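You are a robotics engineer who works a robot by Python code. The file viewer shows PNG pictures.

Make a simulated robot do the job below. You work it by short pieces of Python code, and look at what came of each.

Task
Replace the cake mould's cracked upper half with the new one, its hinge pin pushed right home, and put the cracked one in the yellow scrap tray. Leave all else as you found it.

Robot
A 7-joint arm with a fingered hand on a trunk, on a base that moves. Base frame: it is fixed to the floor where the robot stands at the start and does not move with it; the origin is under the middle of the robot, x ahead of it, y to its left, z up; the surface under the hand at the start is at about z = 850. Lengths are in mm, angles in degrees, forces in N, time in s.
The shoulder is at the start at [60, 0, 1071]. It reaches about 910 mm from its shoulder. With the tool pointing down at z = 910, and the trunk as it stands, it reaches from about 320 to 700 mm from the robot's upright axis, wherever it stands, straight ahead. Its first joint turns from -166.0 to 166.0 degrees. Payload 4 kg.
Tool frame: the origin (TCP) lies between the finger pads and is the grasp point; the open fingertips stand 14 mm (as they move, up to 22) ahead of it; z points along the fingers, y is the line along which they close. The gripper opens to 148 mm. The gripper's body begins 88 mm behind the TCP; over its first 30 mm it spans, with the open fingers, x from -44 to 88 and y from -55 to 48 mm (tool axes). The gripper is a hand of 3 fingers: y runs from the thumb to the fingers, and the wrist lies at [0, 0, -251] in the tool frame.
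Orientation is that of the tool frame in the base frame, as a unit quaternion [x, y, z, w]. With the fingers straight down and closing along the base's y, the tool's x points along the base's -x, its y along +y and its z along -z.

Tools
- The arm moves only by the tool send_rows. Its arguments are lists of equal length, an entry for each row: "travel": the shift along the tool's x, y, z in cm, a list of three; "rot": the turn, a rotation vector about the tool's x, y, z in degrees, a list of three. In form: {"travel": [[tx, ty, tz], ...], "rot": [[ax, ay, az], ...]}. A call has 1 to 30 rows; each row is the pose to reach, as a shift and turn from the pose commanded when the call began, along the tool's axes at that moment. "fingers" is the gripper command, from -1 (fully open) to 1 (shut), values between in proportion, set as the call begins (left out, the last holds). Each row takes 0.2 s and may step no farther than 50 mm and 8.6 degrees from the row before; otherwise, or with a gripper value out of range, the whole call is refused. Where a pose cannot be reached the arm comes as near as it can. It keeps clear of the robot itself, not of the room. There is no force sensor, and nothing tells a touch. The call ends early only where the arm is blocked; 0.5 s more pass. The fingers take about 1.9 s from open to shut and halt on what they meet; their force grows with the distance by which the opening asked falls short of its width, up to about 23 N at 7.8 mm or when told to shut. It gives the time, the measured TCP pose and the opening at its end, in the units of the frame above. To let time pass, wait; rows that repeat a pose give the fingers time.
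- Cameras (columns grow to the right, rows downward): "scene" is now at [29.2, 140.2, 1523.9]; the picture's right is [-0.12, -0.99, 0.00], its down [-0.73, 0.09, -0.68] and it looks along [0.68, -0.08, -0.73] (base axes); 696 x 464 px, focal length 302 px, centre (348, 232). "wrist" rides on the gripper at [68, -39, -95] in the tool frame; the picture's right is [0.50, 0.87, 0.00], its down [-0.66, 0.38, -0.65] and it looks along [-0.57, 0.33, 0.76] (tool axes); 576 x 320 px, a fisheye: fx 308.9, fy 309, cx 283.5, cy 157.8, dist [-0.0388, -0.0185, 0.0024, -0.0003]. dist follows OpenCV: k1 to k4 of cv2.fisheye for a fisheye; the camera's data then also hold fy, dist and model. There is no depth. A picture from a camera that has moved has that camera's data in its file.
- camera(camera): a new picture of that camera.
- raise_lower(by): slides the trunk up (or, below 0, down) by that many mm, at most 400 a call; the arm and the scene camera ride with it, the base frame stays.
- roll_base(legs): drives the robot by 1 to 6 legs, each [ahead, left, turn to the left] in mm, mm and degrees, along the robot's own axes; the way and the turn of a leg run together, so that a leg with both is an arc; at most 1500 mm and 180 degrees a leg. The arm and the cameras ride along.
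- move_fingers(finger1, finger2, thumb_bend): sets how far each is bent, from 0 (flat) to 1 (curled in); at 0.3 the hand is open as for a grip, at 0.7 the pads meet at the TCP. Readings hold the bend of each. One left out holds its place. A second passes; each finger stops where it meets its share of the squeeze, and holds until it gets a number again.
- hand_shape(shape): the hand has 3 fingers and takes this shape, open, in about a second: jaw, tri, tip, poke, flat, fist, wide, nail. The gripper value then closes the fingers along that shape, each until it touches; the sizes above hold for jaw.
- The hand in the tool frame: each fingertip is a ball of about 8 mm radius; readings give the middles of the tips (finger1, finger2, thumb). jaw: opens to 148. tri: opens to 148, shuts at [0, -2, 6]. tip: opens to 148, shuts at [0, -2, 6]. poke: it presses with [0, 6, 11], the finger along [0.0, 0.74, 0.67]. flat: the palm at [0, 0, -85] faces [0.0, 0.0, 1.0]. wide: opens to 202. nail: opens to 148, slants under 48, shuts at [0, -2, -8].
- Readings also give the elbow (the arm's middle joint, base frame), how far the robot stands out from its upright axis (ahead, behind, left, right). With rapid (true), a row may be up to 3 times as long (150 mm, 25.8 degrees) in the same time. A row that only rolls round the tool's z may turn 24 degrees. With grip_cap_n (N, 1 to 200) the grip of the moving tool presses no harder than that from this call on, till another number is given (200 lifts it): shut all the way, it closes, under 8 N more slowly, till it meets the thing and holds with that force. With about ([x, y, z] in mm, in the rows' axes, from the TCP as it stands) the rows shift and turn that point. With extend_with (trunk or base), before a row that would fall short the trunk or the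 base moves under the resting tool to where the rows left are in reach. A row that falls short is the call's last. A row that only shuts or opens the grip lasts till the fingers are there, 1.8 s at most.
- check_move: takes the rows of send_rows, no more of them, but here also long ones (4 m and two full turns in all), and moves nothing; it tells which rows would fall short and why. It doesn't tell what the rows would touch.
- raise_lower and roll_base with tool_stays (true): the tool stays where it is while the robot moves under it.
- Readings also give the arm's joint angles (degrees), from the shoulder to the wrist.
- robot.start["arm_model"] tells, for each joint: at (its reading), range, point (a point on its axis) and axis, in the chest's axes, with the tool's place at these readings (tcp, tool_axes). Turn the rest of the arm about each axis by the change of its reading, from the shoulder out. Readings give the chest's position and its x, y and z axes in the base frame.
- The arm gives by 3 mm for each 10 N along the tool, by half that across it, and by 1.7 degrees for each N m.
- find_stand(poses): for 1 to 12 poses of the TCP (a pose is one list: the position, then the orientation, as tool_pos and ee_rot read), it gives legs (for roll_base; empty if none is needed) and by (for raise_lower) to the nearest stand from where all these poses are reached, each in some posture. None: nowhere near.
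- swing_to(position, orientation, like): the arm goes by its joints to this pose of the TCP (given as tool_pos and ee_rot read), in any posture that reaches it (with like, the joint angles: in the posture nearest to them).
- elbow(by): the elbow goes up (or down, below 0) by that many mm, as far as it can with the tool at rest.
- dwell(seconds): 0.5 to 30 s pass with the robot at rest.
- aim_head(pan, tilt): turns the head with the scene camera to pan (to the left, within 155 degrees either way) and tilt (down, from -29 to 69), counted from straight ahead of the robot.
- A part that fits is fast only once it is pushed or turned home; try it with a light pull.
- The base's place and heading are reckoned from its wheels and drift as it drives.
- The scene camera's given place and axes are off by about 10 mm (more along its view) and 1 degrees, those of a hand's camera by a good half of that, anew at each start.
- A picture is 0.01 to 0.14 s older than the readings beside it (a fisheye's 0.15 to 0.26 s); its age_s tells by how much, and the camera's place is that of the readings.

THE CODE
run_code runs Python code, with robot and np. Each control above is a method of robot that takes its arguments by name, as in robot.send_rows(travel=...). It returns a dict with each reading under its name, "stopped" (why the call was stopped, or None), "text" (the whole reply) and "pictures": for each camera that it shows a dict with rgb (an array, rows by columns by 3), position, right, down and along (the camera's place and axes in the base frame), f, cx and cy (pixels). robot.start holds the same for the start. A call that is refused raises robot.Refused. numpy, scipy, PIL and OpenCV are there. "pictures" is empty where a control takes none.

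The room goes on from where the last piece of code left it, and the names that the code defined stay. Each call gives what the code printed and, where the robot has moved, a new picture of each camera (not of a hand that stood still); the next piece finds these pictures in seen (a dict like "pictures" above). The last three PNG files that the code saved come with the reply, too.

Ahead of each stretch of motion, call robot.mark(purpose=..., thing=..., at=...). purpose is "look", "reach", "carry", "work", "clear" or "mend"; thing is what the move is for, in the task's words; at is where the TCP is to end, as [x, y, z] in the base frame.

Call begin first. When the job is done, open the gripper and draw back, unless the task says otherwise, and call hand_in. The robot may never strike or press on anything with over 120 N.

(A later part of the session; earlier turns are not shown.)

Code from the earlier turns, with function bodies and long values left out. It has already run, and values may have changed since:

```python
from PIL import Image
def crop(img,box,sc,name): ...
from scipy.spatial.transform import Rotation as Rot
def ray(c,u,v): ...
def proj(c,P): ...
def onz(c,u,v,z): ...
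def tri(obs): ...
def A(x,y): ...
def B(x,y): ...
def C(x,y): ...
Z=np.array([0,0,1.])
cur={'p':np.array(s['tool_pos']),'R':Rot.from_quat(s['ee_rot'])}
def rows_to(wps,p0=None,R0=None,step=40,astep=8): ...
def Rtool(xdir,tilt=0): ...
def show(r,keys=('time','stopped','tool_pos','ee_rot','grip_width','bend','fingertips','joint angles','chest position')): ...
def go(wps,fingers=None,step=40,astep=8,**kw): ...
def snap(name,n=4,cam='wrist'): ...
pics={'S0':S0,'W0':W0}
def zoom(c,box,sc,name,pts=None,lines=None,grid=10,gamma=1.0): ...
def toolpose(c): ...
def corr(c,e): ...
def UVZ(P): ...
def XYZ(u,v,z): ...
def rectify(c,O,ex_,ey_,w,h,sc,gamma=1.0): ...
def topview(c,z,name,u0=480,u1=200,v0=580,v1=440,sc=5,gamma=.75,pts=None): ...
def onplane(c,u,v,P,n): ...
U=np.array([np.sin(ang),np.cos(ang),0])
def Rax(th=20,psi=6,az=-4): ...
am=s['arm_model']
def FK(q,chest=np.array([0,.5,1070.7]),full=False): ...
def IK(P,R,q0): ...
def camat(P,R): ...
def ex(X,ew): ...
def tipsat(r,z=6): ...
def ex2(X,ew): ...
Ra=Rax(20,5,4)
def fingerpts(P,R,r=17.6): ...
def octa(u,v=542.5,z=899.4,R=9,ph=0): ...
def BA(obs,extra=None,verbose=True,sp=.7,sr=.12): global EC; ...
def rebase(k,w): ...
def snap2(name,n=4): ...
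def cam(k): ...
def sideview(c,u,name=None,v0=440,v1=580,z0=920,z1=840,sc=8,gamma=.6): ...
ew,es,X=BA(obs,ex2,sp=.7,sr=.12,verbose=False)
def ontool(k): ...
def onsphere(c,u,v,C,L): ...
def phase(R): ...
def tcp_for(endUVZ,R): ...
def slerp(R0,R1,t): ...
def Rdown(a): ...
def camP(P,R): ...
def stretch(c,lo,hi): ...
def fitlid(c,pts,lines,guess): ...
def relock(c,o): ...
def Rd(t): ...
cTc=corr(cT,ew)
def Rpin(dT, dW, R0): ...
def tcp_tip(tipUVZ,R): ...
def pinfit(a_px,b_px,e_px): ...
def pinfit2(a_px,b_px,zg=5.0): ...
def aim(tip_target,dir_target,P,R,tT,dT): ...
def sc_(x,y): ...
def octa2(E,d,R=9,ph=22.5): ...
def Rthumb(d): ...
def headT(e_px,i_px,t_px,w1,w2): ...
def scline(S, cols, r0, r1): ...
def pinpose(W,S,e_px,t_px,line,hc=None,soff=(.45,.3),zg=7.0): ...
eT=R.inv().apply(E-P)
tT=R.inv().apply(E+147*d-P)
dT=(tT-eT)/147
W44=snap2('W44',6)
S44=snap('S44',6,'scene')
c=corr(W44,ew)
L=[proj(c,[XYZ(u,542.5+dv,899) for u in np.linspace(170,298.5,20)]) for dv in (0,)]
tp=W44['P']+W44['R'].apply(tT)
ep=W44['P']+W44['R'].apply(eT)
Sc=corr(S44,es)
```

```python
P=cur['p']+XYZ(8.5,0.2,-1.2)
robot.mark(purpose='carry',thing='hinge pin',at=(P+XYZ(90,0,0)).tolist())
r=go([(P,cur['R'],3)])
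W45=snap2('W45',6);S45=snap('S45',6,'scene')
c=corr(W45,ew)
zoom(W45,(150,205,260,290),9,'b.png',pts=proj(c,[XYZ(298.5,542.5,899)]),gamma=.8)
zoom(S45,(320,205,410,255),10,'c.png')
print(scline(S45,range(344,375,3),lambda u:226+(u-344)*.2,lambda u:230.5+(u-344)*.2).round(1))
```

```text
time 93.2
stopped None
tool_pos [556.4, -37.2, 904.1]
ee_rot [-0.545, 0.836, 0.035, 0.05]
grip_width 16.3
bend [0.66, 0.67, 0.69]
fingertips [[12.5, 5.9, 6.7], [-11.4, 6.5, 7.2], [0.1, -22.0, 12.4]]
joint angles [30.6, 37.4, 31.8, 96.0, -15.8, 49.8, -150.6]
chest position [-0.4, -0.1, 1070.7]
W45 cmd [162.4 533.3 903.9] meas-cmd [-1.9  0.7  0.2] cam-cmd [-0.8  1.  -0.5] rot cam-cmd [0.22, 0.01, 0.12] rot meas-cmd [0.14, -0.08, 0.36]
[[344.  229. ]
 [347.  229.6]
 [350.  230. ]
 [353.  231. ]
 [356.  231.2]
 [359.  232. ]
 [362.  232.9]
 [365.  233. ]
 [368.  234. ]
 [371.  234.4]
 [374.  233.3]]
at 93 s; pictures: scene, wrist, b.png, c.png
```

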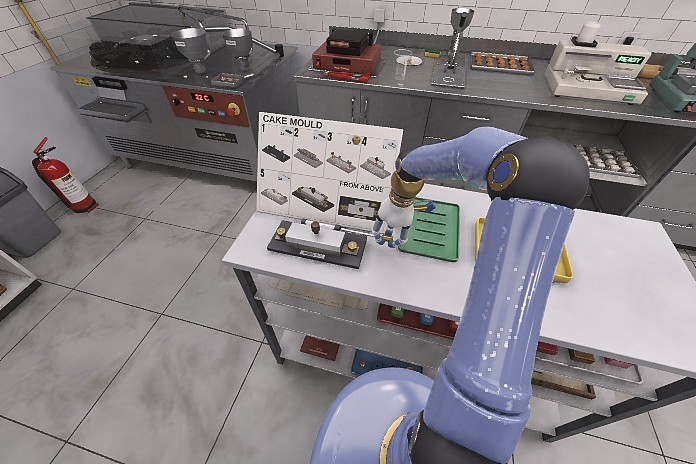

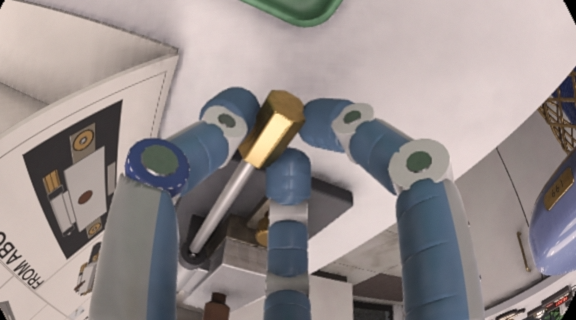

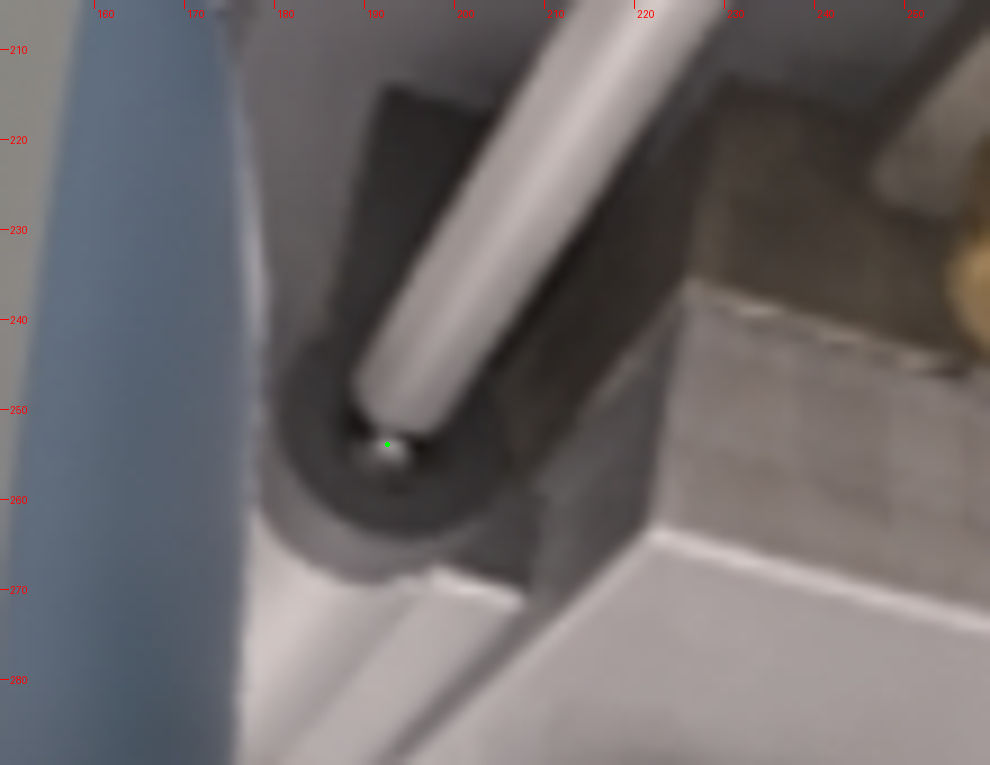

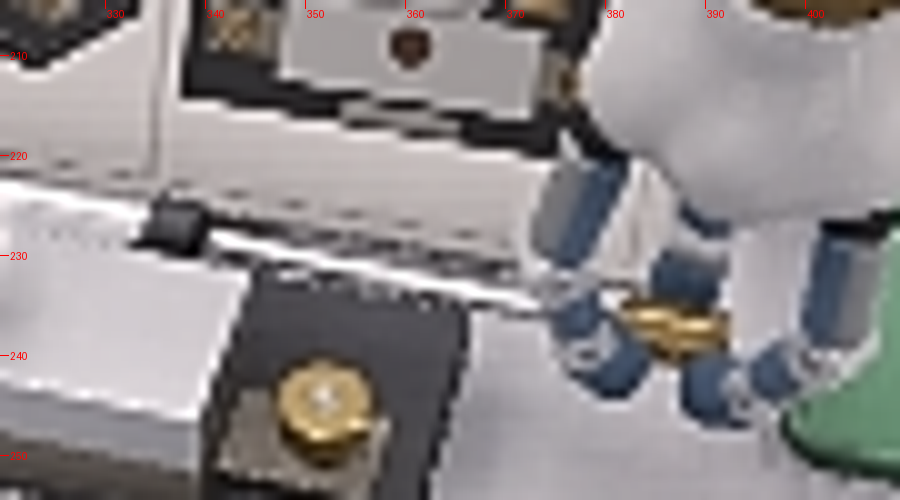

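```python
P=cur['p']+XYZ(13,0.0,0.4)
robot.mark(purpose='work',thing='hinge pin',at=(P+XYZ(75,0,0)).tolist())
r=go([(P,cur['R'],2.2)])
W46=snap2('W46',6);S46=snap('S46',6,'scene')
c=corr(W46,ew)
a=[]
zoom(W46,(150,75,330,290),4,'b.png',pts=proj(c,[XYZ(298.5,542.5,899)]),gamma=.8)
zoom(W45,(150,75,330,290),4,'a.png',gamma=.8)
zoom(S46,(320,205,410,255),10,'c.png')
print(scline(S46,range(344,370,3),lambda u:226+(u-344)*.2,lambda u:230.5+(u-344)*.2).round(1))
```

```text
time 94.7
stopped None
tool_pos [560.6, -22.4, 903.8]
ee_rot [-0.545, 0.836, 0.035, 0.05]
grip_width 16.3
bend [0.66, 0.67, 0.69]
fingertips [[12.5, 5.9, 6.7], [-11.4, 6.5, 7.2], [0.1, -22.0, 12.4]]
joint angles [28.9, 37.7, 31.8, 95.4, -16.0, 50.1, -149.1]
chest position [-0.5, -0.0, 1070.7]
W46 cmd [175.4 533.3 904.3] meas-cmd [ 0.4 -0.5 -0.5] cam-cmd [ 0.1 -0.1 -0.3] rot cam-cmd [0.19, -0.04, 0.17] rot meas-cmd [0.14, -0.08, 0.36]
[[344.  229. ]
 [347.  229.6]
 [350.  230. ]
 [353.  231. ]
 [356.  231.3]
 [359.  232. ]
 [362.  232.8]
 [365.  233. ]
 [368.  231.9]]
at 95 s; pictures: scene, wrist, b.png, a.png, c.png
```

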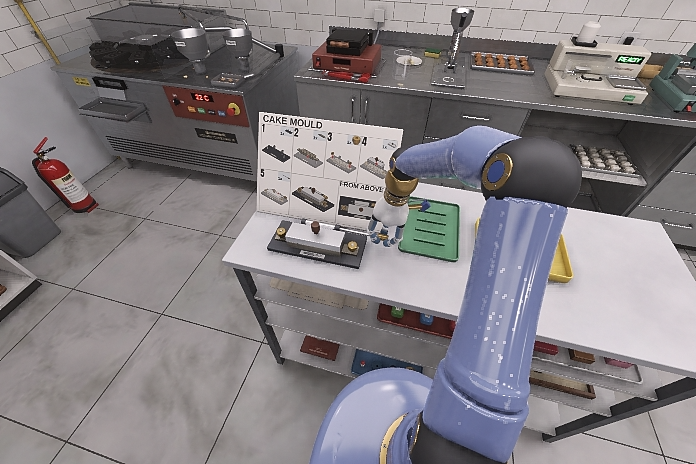

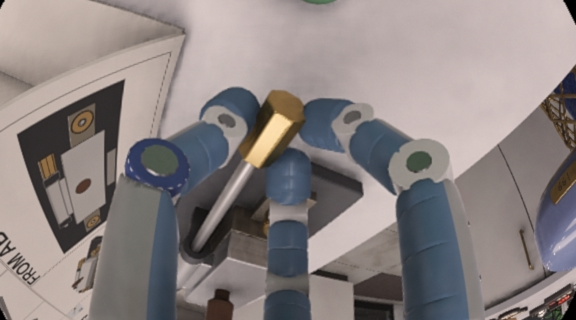

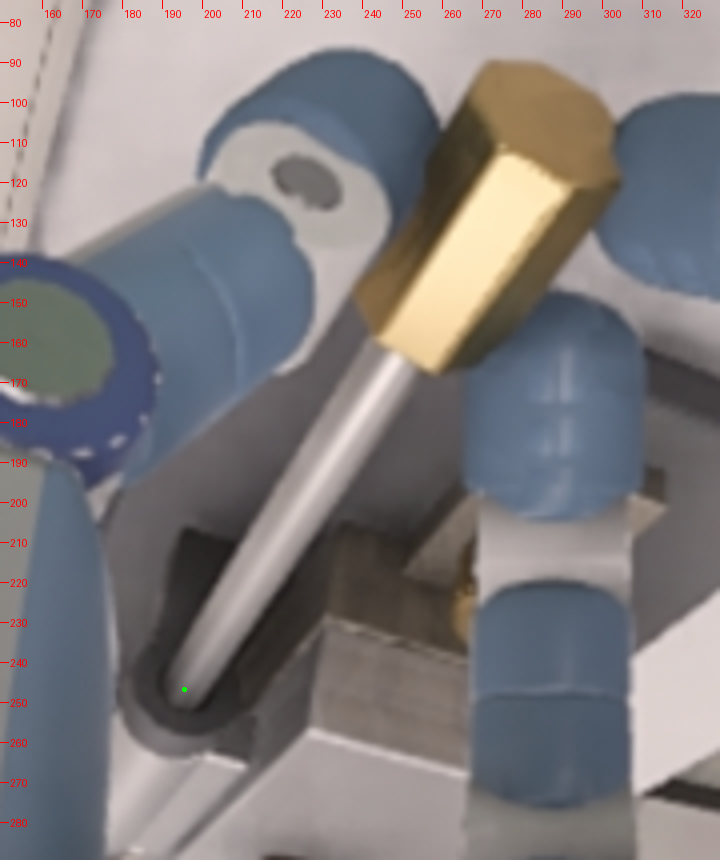

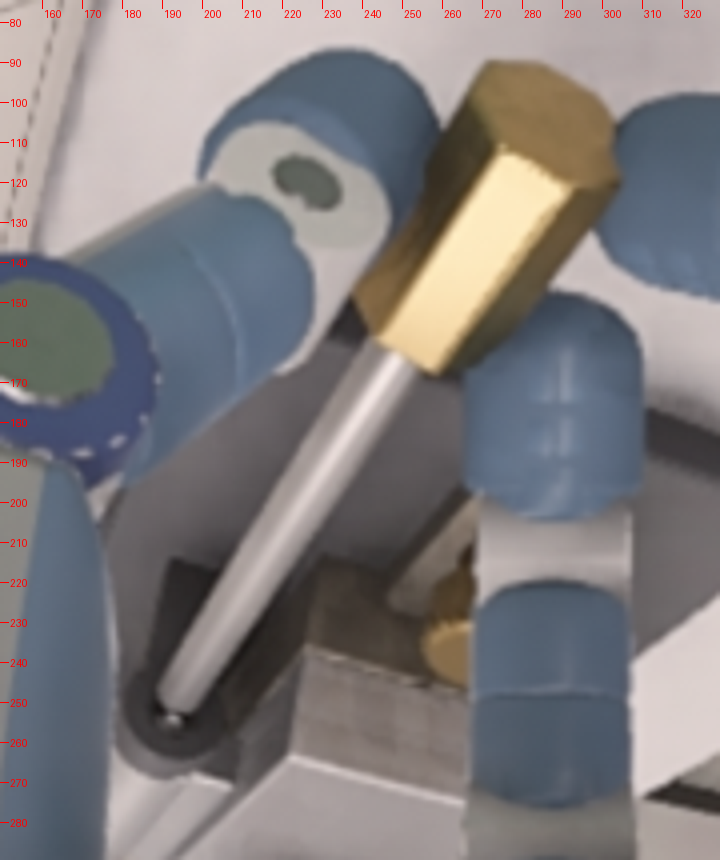

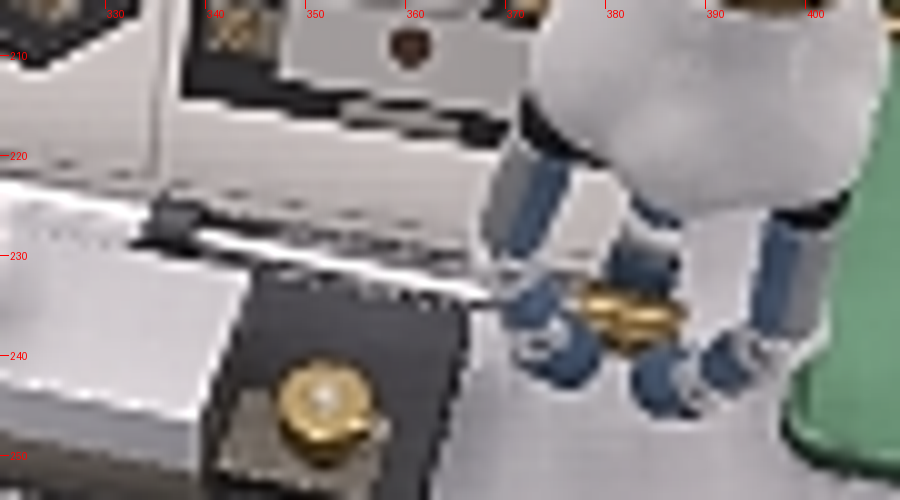

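```python
P=cur['p']+XYZ(18,0.0,0.0)
r=go([(P,cur['R'],2.6)])
W47=snap2('W47',6);S47=snap('S47',6,'scene')
c=corr(W47,ew)
zoom(W47,(150,75,330,290),4,'b.png',pts=proj(c,[XYZ(298.5,542.5,899)]),gamma=.8)
zoom(S47,(280,205,410,265),7,'c.png')
d=np.abs(S47['rgb'].astype(int)-S46['rgb'].astype(int)).max(2)
Image.fromarray(np.clip(d[205:265,280:410]*4,0,255).astype(np.uint8)).resize((910,420),Image.NEAREST).save('a.png')
```

```text
time 96.4
stopped None
tool_pos [567.9, -6.8, 904.5]
ee_rot [-0.545, 0.836, 0.035, 0.05]
grip_width 16.4
bend [0.66, 0.67, 0.69]
fingertips [[12.5, 5.9, 6.7], [-11.4, 6.5, 7.2], [0.1, -22.0, 12.4]]
joint angles [26.6, 38.4, 31.7, 93.9, -16.3, 50.6, -147.0]
chest position [-0.4, -0.0, 1070.7]
W47 cmd [193.4 533.3 904.3] meas-cmd [-0.4  0.8  0.2] cam-cmd [-0.   1.4  0.9] rot cam-cmd [0.09, -0.08, 0.16] rot meas-cmd [0.14, -0.08, 0.36]
at 96 s; pictures: scene, wrist, b.png, c.png, a.png
```

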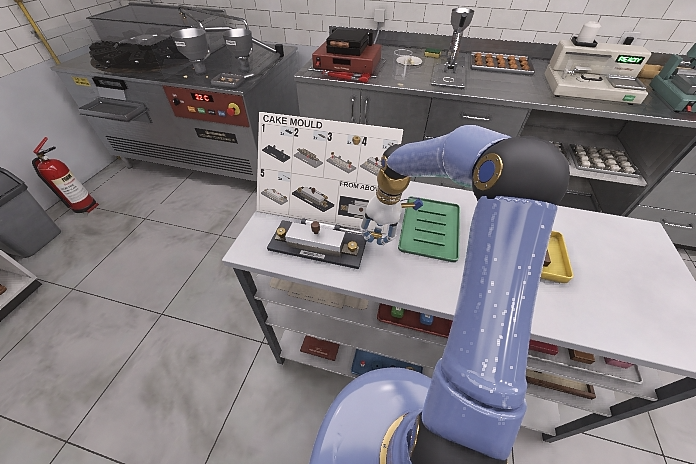

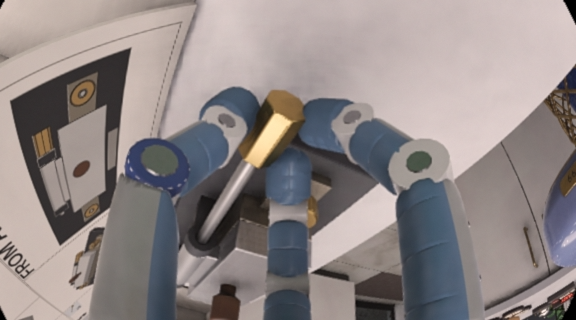

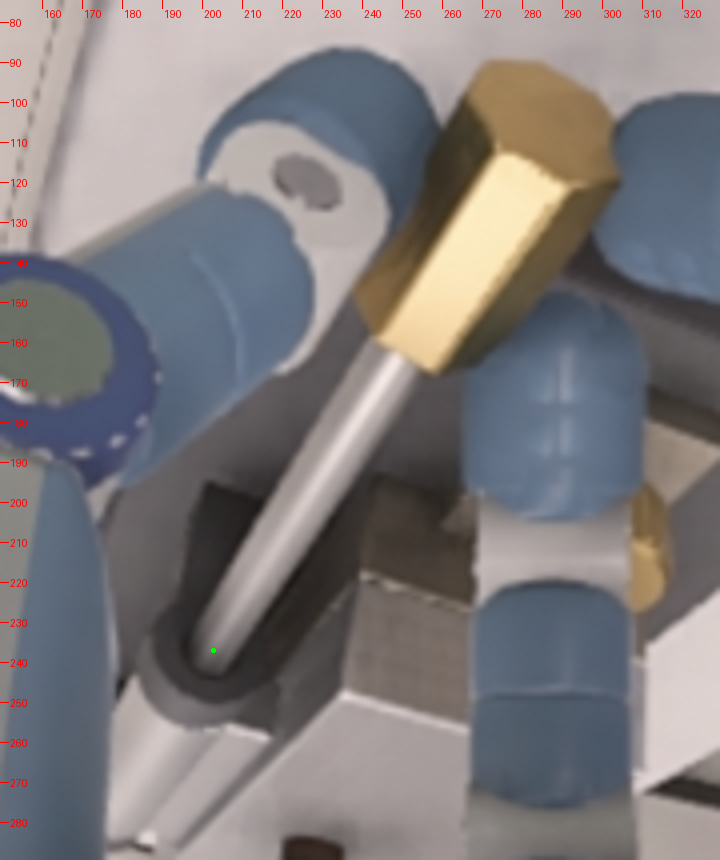

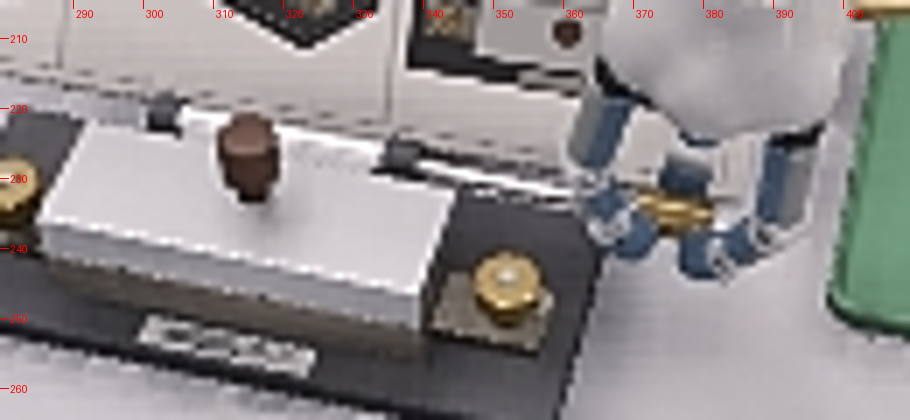

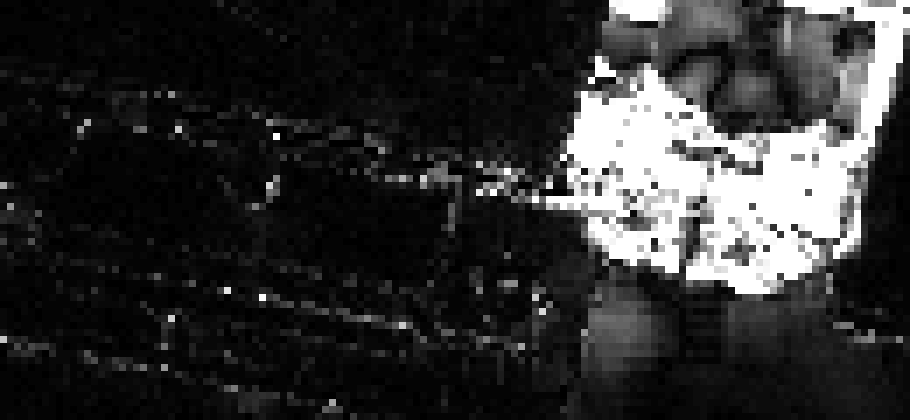

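```python
print(cTc.keys() if isinstance(cTc,dict) else cTc)
# finger 1 plane: through tool z axis, direction (cos30,sin30); the caps lie ~9 mm to the camera's side
n=np.array([np.sin(np.radians(30)),-np.cos(np.radians(30)),0])
for nm,px in (('distal',(352,117)),('middle',(419,161))):
    for off in (8,10,12):
        p=onplane(cTc,px[0],px[1],n*off,n); q=p-n*off
        q2=q*np.array([-1,1,1])
        print(nm,off,q.round(1),'f2 rel TCP in UVZ',UVZ(cur['R'].apply(q2)).round(1),'f1',UVZ(cur['R'].apply(q)).round(1))
print('tips',[UVZ(cur['R'].apply(t)).round(1) for t in cur['r']['fingertips']])
c=corr(W47,ew)
print(X)
```

```text
dict_keys(['position', 'right', 'down', 'along', 'f', 'cx', 'cy', 'fy', 'dist', 'model', 'age_s', 'rgb', 'read'])
distal 8 [25.2 14.6 -7.6] f2 rel TCP in UVZ [ 24.9 -13.   10.7] f1 [-25.  -16.1   4.5]
distal 10 [ 25.4  14.7 -10.4] f2 rel TCP in UVZ [ 24.8 -13.1  13.5] f1 [-25.5 -16.3   7.3]
distal 12 [ 25.6  14.8 -13.3] f2 rel TCP in UVZ [ 24.7 -13.2  16.4] f1 [-26.1 -16.4  10.1]
middle 8 [ 37.2  21.5 -38. ] f2 rel TCP in UVZ [ 33.5 -19.4  42.3] f1 [-40.2 -24.   33.1]
middle 10 [ 37.   21.4 -39.8] f2 rel TCP in UVZ [ 33.1 -19.3  44.1] f1 [-40.2 -23.9  35. ]
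middle 12 [ 36.8  21.3 -41.7] f2 rel TCP in UVZ [ 32.7 -19.2  45.9] f1 [-40.3 -23.8  36.9]
tips [array([-11.2,  -6.6,  -8.2]), array([12.6, -5.7, -5.7]), array([  0.1,  22. , -12.4])]
{'lidBR': array([590.6,  75.7, 908.4]), 'lidFR': array([539.6,  94.6, 908.5]), 'lidFL': array([592.7, 236.6, 908.5]), 'lidBL': array([642.8, 218.7, 908.3]), 'knob': array([596.6, 154.4, 941.9]), 'studR': array([555.3,  59.8, 894.9]), 'studL': array([627. , 251.4, 894.9]), 'tabB': array([563.1,  39.1, 872.7]), 'tabF': array([535.4,  49.2, 872.7]), 'pinend': array([603.2,  60.8, 897.5]), 'crack': array([575. , 123.2, 908.5]), 'lidBRb': array([591.1,  76.1, 887.3]), 'pintop': array([603.6,  60.5, 906.3])}
at 96 s; pictures: none, as the robot has not moved
```

```python
P=cur['p']+XYZ(47,0.0,0.0)
robot.mark(purpose='work',thing='hinge pin',at=P.tolist())
r=go([(P,cur['R'],4)])
W48=snap2('W48',6);S48=snap('S48',6,'scene')
c=corr(W48,ew)
zoom(W48,(150,60,350,290),4,'b.png',pts=proj(c,[XYZ(298.5,542.5,899)]),gamma=.8)
zoom(S48,(280,205,410,265),7,'c.png')
d=np.abs(S48['rgb'].astype(int)-S47['rgb'].astype(int)).max(2)
Image.fromarray(np.clip(d[205:265,280:410]*4,0,255).astype(np.uint8)).resize((910,420),Image.NEAREST).save('a.png')
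```

```text
time 99.3
stopped None
tool_pos [585.2, 34.8, 905.1]
ee_rot [-0.542, 0.838, 0.033, 0.051]
grip_width 16.1
bend [0.68, 0.64, 0.7]
fingertips [[10.5, 9.3, 4.6], [-19.3, 4.3, 7.0], [0.3, -18.9, 11.9]]
joint angles [20.6, 40.5, 31.2, 90.0, -17.3, 51.7, -141.8]
chest position [-0.3, -0.4, 1070.7]
W48 cmd [240.4 533.3 904.3] meas-cmd [-2.4  2.4  0.8] cam-cmd [-1.3  2.4  1. ] rot cam-cmd [0.0, 0.01, -0.04] rot meas-cmd [-0.09, -0.12, -0.07]
at 99 s; pictures: scene, wrist, b.png, c.png, a.png
```

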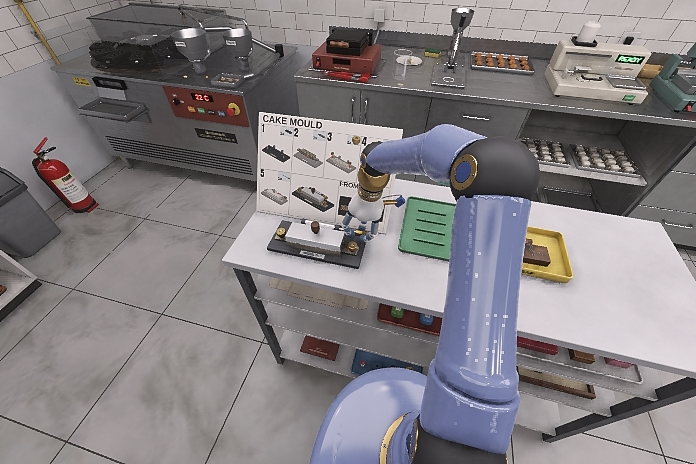

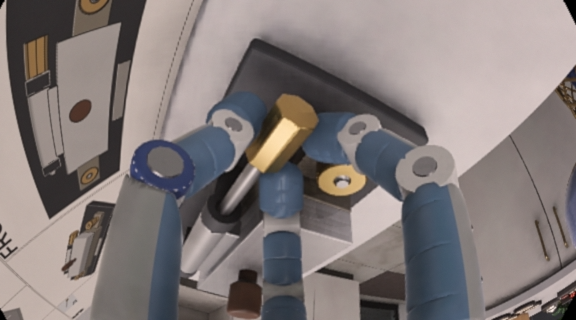

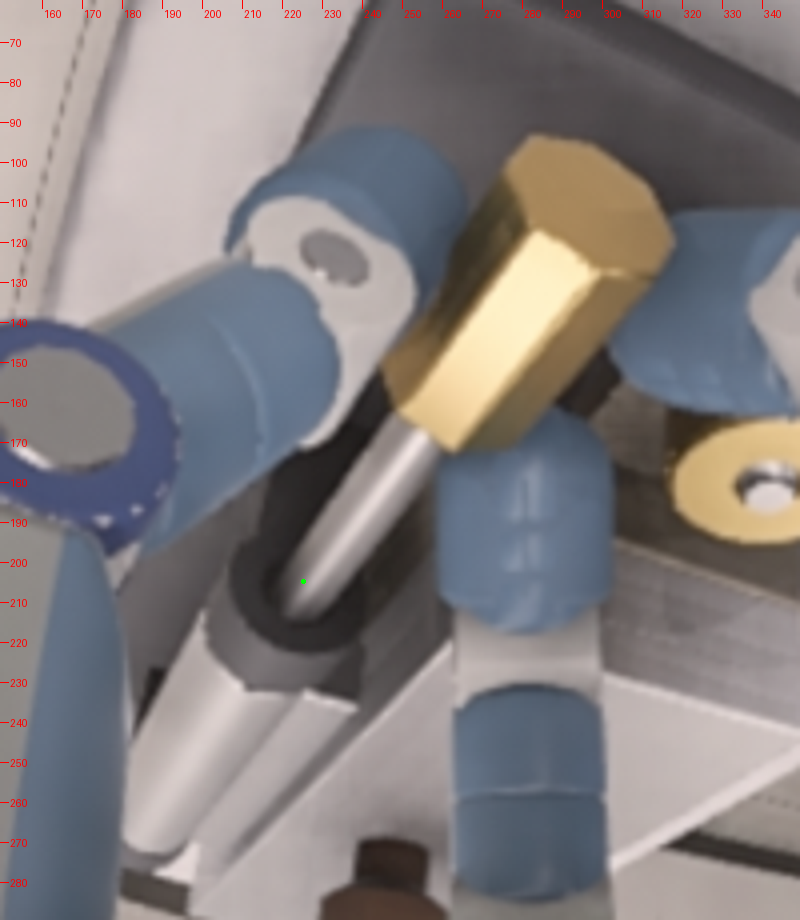

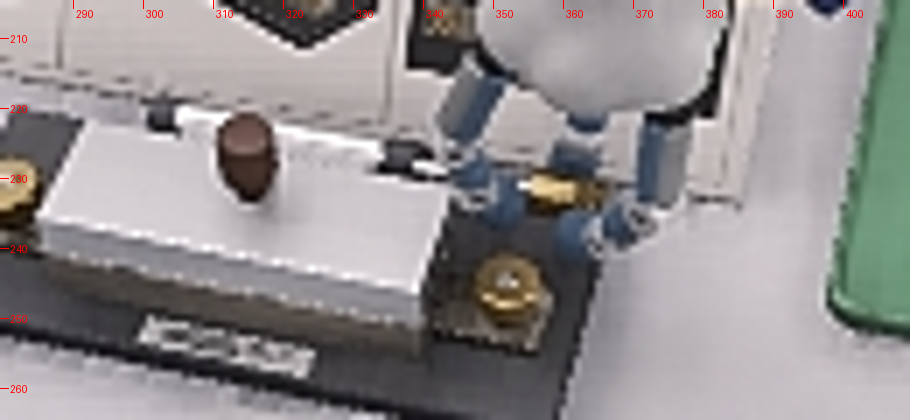

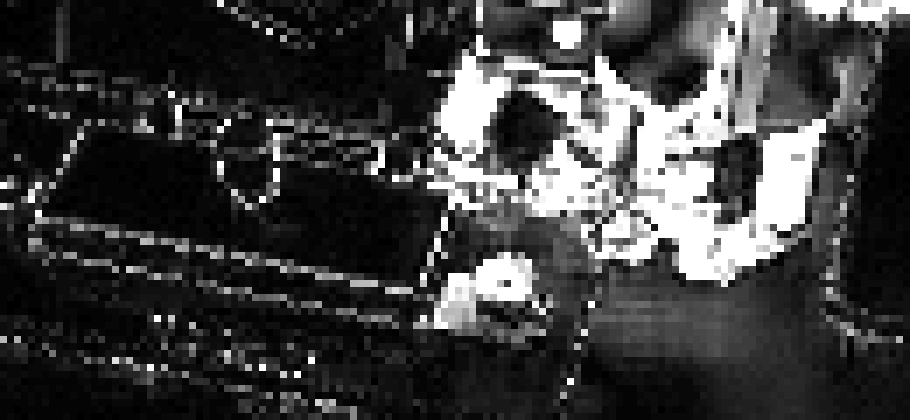

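```python
c=corr(W48,ew)
for u in (215,218,220,222,224,226,250,254): print(u,proj(c,[XYZ(u,543,898.5)]).round(1))
Sc=corr(S48,es)
print(proj(Sc,[XYZ(u,543.7,898.5) for u in (220,225,250,255)]).round(1))
print(UVZ(cur['R'].as_matrix()[:,0]),UVZ(cur['R'].as_matrix()[:,1]),UVZ(cur['R'].as_matrix()[:,2]))
print(UVZ(Ra.as_matrix()[:,0]),UVZ(Ra.as_matrix()[:,1]),UVZ(Ra.as_matrix()[:,2]))
np.set_printoptions(precision=3,suppress=True)
print(UVZ(cur['R'].as_matrix()[:,0]),UVZ(cur['R'].as_matrix()[:,1]),UVZ(cur['R'].as_matrix()[:,2]))
print(UVZ(Ra.as_matrix()[:,0]),UVZ(Ra.as_matrix()[:,1]),UVZ(Ra.as_matrix()[:,2]))
np.set_printoptions(precision=1,suppress=True)
zoom(S48,(250,100,420,280),5,'a.png')
print(list(pics.keys()))
```

```text
215 [[300.  89.]]
218 [[296.   94.9]]
220 [[293.4  98.8]]
222 [[290.8 102.6]]
224 [[288.3 106.4]]
226 [[285.9 110. ]]
250 [[260.1 149. ]]
254 [[256.5 154.6]]
[[367.  233.1]
 [365.2 232.8]
 [356.4 231.3]
 [354.6 231. ]]
[-1.  -0.1 -0.1] [ 0.1 -1.   0. ] [ 0.1  0.  -1. ]
[ 0.1 -0.8  0.5] [0.3 0.5 0.8] [ 0.9 -0.1 -0.3]
[-0.99  -0.062 -0.123] [ 0.063 -0.998  0.002] [ 0.123  0.006 -0.992]
[ 0.118 -0.843  0.525] [0.331 0.532 0.779] [ 0.936 -0.082 -0.342]
['S0', 'W0', 'W1', 'W2', 'W3', 'W4', 'W5', 'W6', 'W7', 'S7', 'tmp', 'W8', 'S8', 'W9', 'S9', 'W10', 'S10', 'W11', 'S11', 'W12', 'W13', 'S13', 'W14', 'S14', 'W15', 'W16', 'W17', 'W18', 'W19', 'W20', 'S20', 'W21', 'W22', 'S22', 'W23', 'W24', 'W25', 'S25', 'W26', 'W27', 'W28', 'W29', 'W30', 'S30', 'W31', 'S31', 'W32', 'S32', 'W33', 'S33', 'W34', 'W35', 'S35', 'W36', 'W37', 'S37', 'W38', 'W39', 'W40', 'W41', 'W42', 'S42', 'W43', 'S43', 'W44', 'S44', 'W45', 'S45', 'W46', 'S46', 'W47', 'S47', 'W48', 'S48']
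at 99 s; pictures: a.png
```

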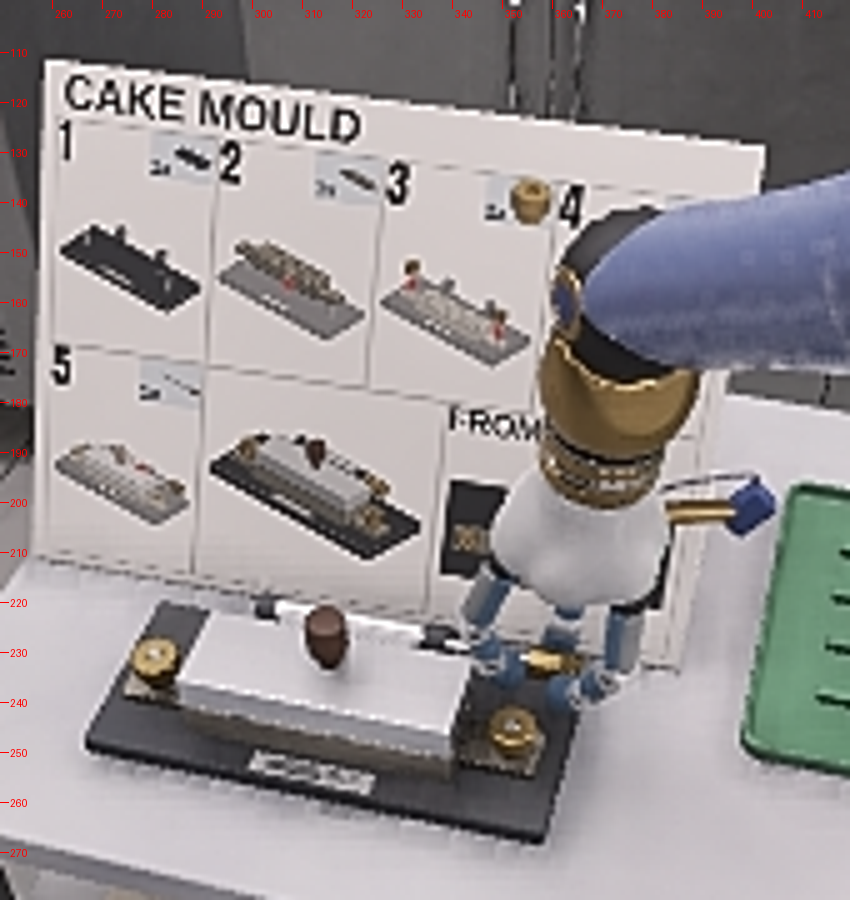

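```python
def Rpoke(phi=0,psi=0):
    f=np.array([0,.74,.67]);f/=np.linalg.norm(f)
    y=f[1]*U+f[2]*Z;z=f[2]*U-f[1]*Z
    R=Rot.from_matrix(np.stack([np.cross(y,z),y,z],1))
    return Rot.from_rotvec(Z*np.radians(psi))*Rot.from_rotvec(U*np.radians(phi))*R
Rp=Rpoke()
cp=np.array([0,6,11.])
def Ppush(u,v=543.3,z=898.0,R=None): return XYZ(u,v,z)-(Rp if R is None else R).apply(cp)
q=cur['r']['joint angles']
P0=cur['p'];R0=cur['R']
wps=[(P0+XYZ(-.01,0,0),R0),(P0+XYZ(-2,0,0.3),R0),(P0+XYZ(-4,0,4),R0),(P0+XYZ(-8,0,16),R0),(P0+XYZ(-15,1,27),slerp(R0,Rp,.07)),
     (XYZ(197,542,930),slerp(R0,Rp,.7)),(Ppush(209),Rp)]
tr,ro=rows_to(wps);print(len(tr))
for P_,R_ in wps+[(Ppush(275),Rp)]:
    q,e=IK(P_,R_,q);print(UVZ(P_),q.round(0),round(e,2))
print(am['range'])
tr2,ro2=rows_to(wps+[(Ppush(275),Rp)])
print(robot.check_move(travel=tr2,rot=ro2)['text'])
```

```text
17
[240.4 533.3 904.3] [  20.   41.   31.   90.  -17.   52. -142.] 0.0
[238.4 533.3 904.6] [  21.   41.   31.   90.  -17.   52. -142.] 0.0
[236.4 533.3 908.3] [  21.   40.   31.   90.  -17.   52. -142.] 0.0
[232.4 533.3 920.3] [  22.   39.   32.   90.  -16.   53. -143.] 0.0
[225.4 534.3 931.3] [  24.   39.   32.   89.  -13.   56. -141.] 0.0
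[197. 542. 930.] [  38.   42.   32.   90.   15.   55. -118.] 0.0
[197.2 543.3 902.1] [  43.   45.   33.   98.   29.   45. -110.] 0.0
[263.2 543.3 902.1] [  36.   46.   33.   97.   30.   40. -105.] 0.0
[[-164.0, 164.0], [-84.0, 118.0], [-147.0, 147.0], [2.0, 147.0], [-164.0, 164.0], [-115.0, 115.0], [-172.0, 172.0]]
every row is in reach
fingertips at the last pose, as now bent (base frame): [[595.0, 68.0, 905.0], [622.0, 56.0, 900.0], [599.0, 50.0, 881.0]]
at 99 s; pictures: scene, wrist
```

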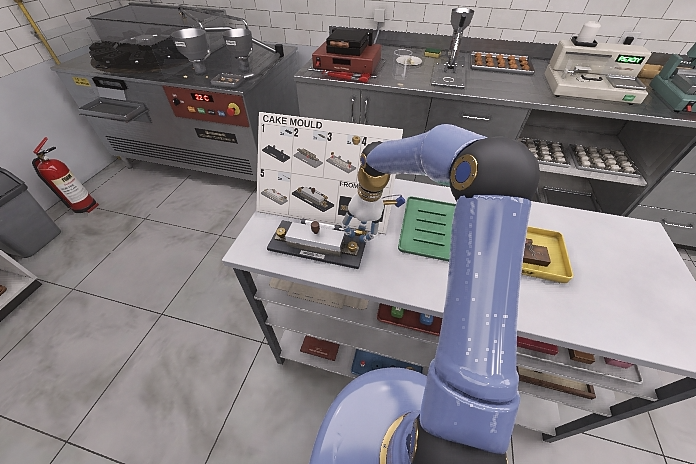

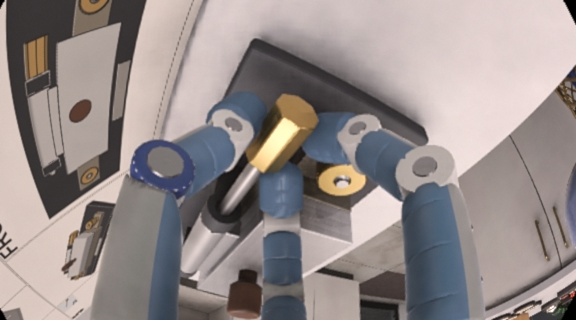

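```python
robot.mark(purpose='clear',thing='hinge pin',at=wps[4][0].tolist())
wps=[(P0+XYZ(-.01,0,0),R0),(P0+XYZ(-1.5,0,0.3),R0),(P0+XYZ(-3,0,4),R0),(P0+XYZ(-6,0,16),R0),(P0+XYZ(-15,1,27),slerp(R0,Rp,.07)),
     (XYZ(194,542,930),slerp(R0,Rp,.7)),(Ppush(205),Rp)]
robot.mark(purpose='reach',thing='hinge pin',at=Ppush(205).tolist())
r=go(wps,fingers=0.5)
W49=snap2('W49',4)
```

```text
time 105.5
stopped None
tool_pos [577.4, -11.6, 902.1]
ee_rot [0.168, 0.918, 0.354, 0.064]
grip_width 36.6
bend [0.6, 0.6, 0.6]
fingertips [[24.0, 12.1, 5.4], [-23.6, 12.3, 5.8], [0.1, -26.4, 5.7]]
joint angles [43.1, 44.5, 31.4, 98.3, 30.1, 45.1, -111.1]
chest position [-0.2, -0.9, 1071.7]
W49 cmd [193.2 543.3 902.1] meas-cmd [-1.3  1.4 -0. ] cam-cmd [-2.2  0.9 -0.5] rot cam-cmd [0.09, 0.06, -0.19] rot meas-cmd [0.08, 0.0, -0.16]
at 106 s; pictures: scene, wrist
```

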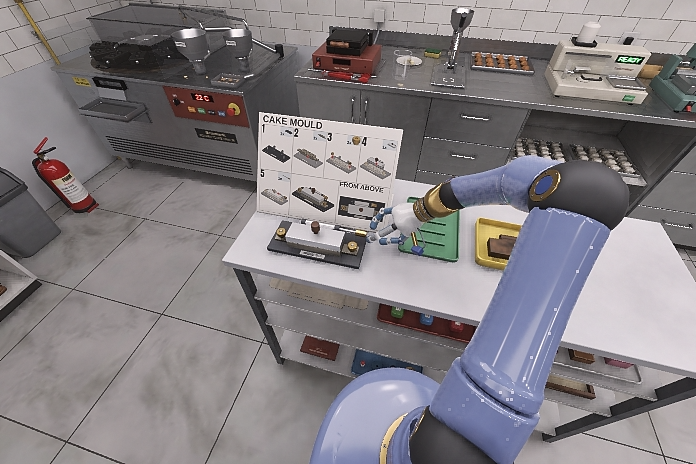

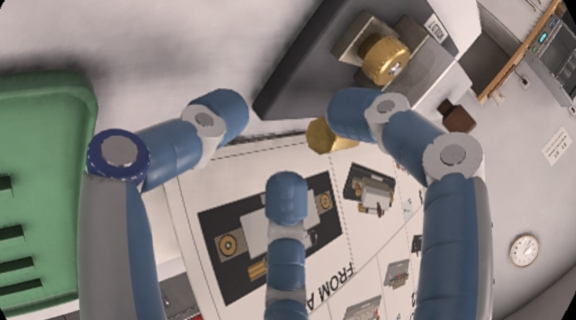

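```python
r=robot.hand_shape(shape='poke');cur['r']=r;show(r)
print([UVZ(cur['p']+cur['R'].apply(t)) for t in r['fingertips']])
W50=snap2('W50',6);S50=snap('S50',6,'scene')
c=corr(W50,ew)
zoom(W50,(180,40,500,240),3.4,'b.png',pts=proj(c,[XYZ(u,543.3,898) for u in (215,220,225,230,250,268.8,298.5)]),gamma=.8)
zoom(S50,(280,195,430,265),7,'c.png',pts=proj(corr(S50,es),[XYZ(u,543.3,898) for u in (220,250)]))
```

```text
time 107.1
stopped None
tool_pos [577.5, -11.5, 902.3]
ee_rot [0.167, 0.918, 0.354, 0.065]
grip_width 0.0
bend [0.78, 0.78, 0.94]
fingertips [[15.6, 9.2, -28.4], [-14.6, 8.1, -28.4], [-0.7, 5.8, 4.6]]
joint angles [43.1, 44.5, 31.4, 98.2, 30.0, 45.1, -111.2]
chest position [-0.1, -0.8, 1071.7]
[array([180.9, 527.7, 929.4]), array([180.1, 557.9, 928.6]), array([200.6, 544. , 902.6])]
W50 cmd [193.2 543.3 902.1] meas-cmd [-1.2  1.5  0.2] cam-cmd [-2.   0.8 -0.3] rot cam-cmd [-0.01, 0.03, -0.05] rot meas-cmd [-0.06, 0.03, -0.1]
at 107 s; pictures: scene, wrist, b.png, c.png
```

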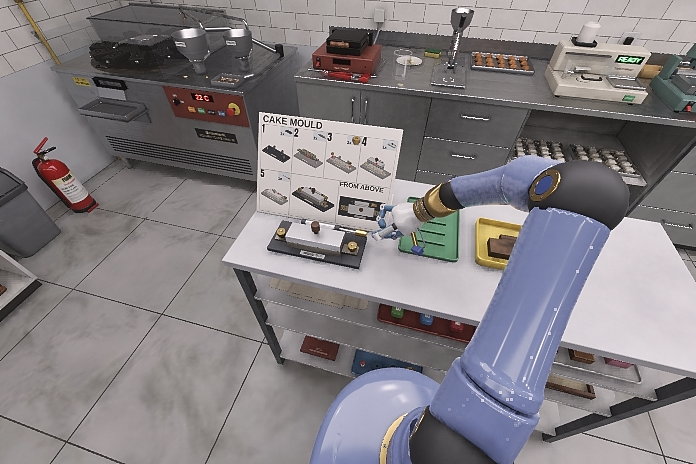

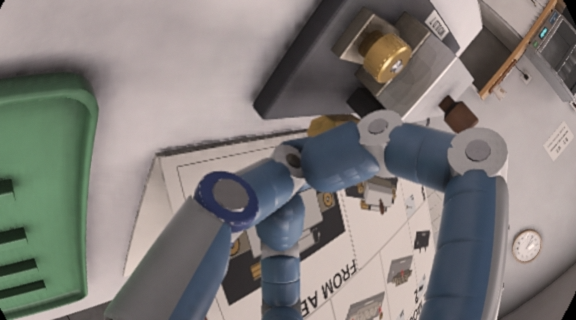

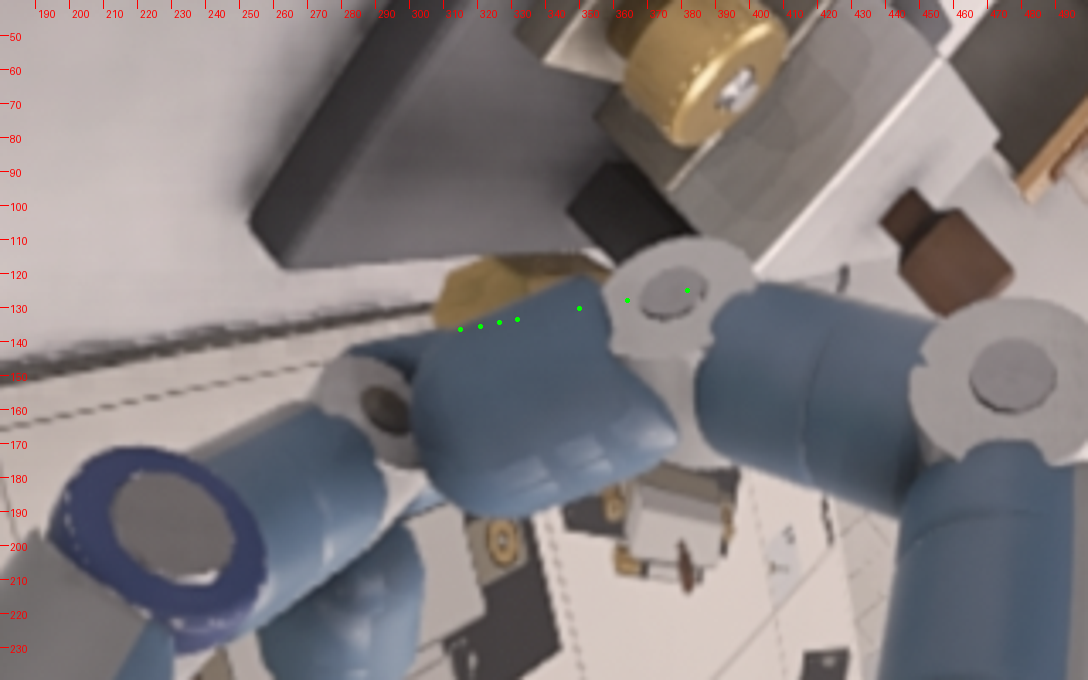

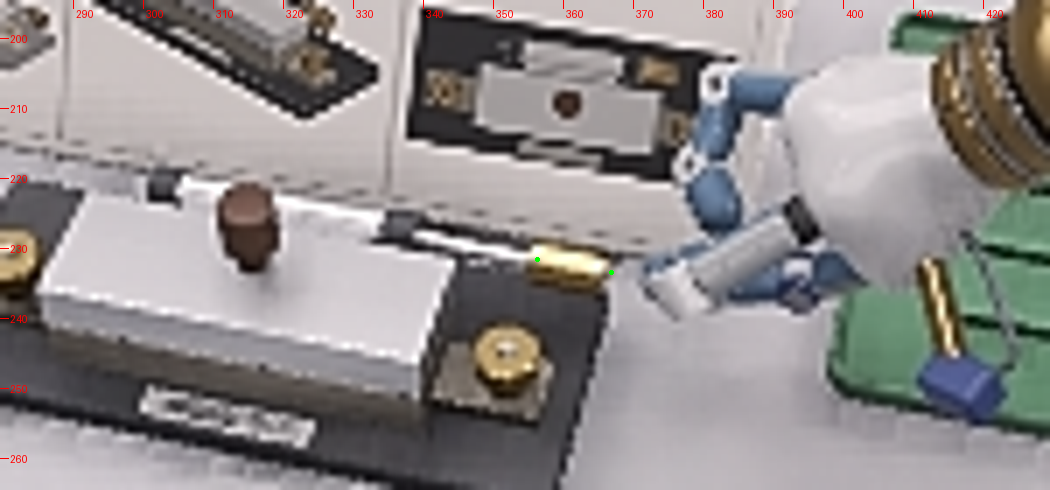

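```python
for nm,px in (('distal',(378,125)),('middle',(477,150))):
    for off in (8,10,12):
        p=onplane(cTc,px[0],px[1],n*off,n); q=p-n*off
        q2=q*np.array([-1,1,1])
        print(nm,off,q.round(1),'f1',UVZ(cur['p']+cur['R'].apply(q)).round(1),'f2',UVZ(cur['p']+cur['R'].apply(q2)).round(1))
c=corr(W49,ew)
zoom(W49,(270,80,400,170),8,'b.png',pts=proj(c,[XYZ(u,543.3,898) for u in (215,220,225,230,250,268.8,298.5)]),gamma=.8)
# base plate corner, as a local check of the camera's place
print(UVZ(onz(c,263,118.5,865.8)))
```

```text
distal 8 [ 31.4  18.1 -17.2] f1 [195.1 511.9 927. ] f2 [195.1 574.7 927. ]
distal 10 [ 31.4  18.1 -19.7] f1 [193.4 511.9 928.9] f2 [193.4 574.7 928.9]
distal 12 [ 31.4  18.1 -22.3] f1 [191.7 511.9 930.8] f2 [191.7 574.7 930.8]
middle 8 [ 50.8  29.4 -42.7] f1 [186.3 492.5 953.4] f2 [186.3 594.1 953.4]
middle 10 [ 50.2  29.  -44.3] f1 [184.9 493.1 954.5] f2 [184.9 593.5 954.5]
middle 12 [ 49.6  28.6 -46. ] f1 [183.5 493.7 955.5] f2 [183.5 592.9 955.5]
[220.1 563.3 865.8]
at 107 s; pictures: b.png
```

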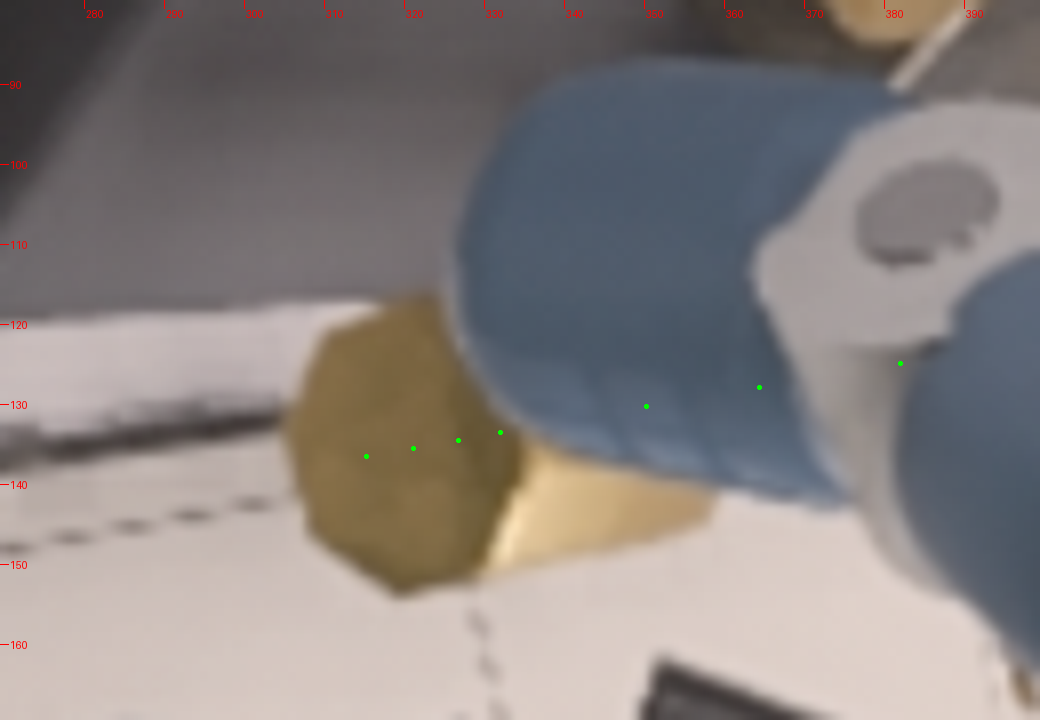

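```python
ball=np.array([-.7,5.8,4.6])
def Pb(u,v=542.6,z=898.3): return XYZ(u,v,z)-Rp.apply(ball)
robot.mark(purpose='work',thing='hinge pin',at=Pb(263).tolist())
r=go([(Pb(207),Rp,5),(Pb(240),Rp,5),(Pb(251),Rp,3)])
W51=snap2('W51',6);S51=snap('S51',6,'scene')
print([UVZ(cur['p']+cur['R'].apply(t)) for t in r['fingertips']])
c=corr(W51,ew)
zoom(W51,(180,0,500,200),3.4,'b.png',pts=proj(c,[XYZ(u,543.3,898) for u in (259,289,298.5)]),gamma=.8)
zoom(S51,(280,205,410,265),8,'c.png',pts=proj(corr(S51,es),[XYZ(u,543.3,898) for u in (259,289)]))
d=np.abs(S51['rgb'].astype(int)-S50['rgb'].astype(int)).max(2)
Image.fromarray(np.clip(d[205:265,280:410]*4,0,255).astype(np.uint8)).resize((910,420),Image.NEAREST).save('a.png')
```

```text
time 110.1
stopped None
tool_pos [593.1, 37.2, 899.2]
ee_rot [0.165, 0.918, 0.355, 0.066]
grip_width 0.0
bend [0.78, 0.78, 0.9]
fingertips [[16.3, 10.3, -32.2], [-16.5, 8.8, -32.1], [-0.1, -0.1, 6.5]]
joint angles [37.5, 45.5, 32.3, 97.6, 30.6, 41.0, -107.4]
chest position [-0.0, -0.8, 1071.7]
W51 cmd [243.6 541.9 897.8] meas-cmd [-0.6  0.4  1.4] cam-cmd [-0.2  1.   1.1] rot cam-cmd [0.03, 0.09, -0.01] rot meas-cmd [-0.23, 0.17, 0.08]
[array([229.6, 525.6, 928.6]), array([228.6, 558.4, 927.5]), array([247.9, 542. , 892.9])]
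at 110 s; pictures: scene, wrist, b.png, c.png, a.png
```

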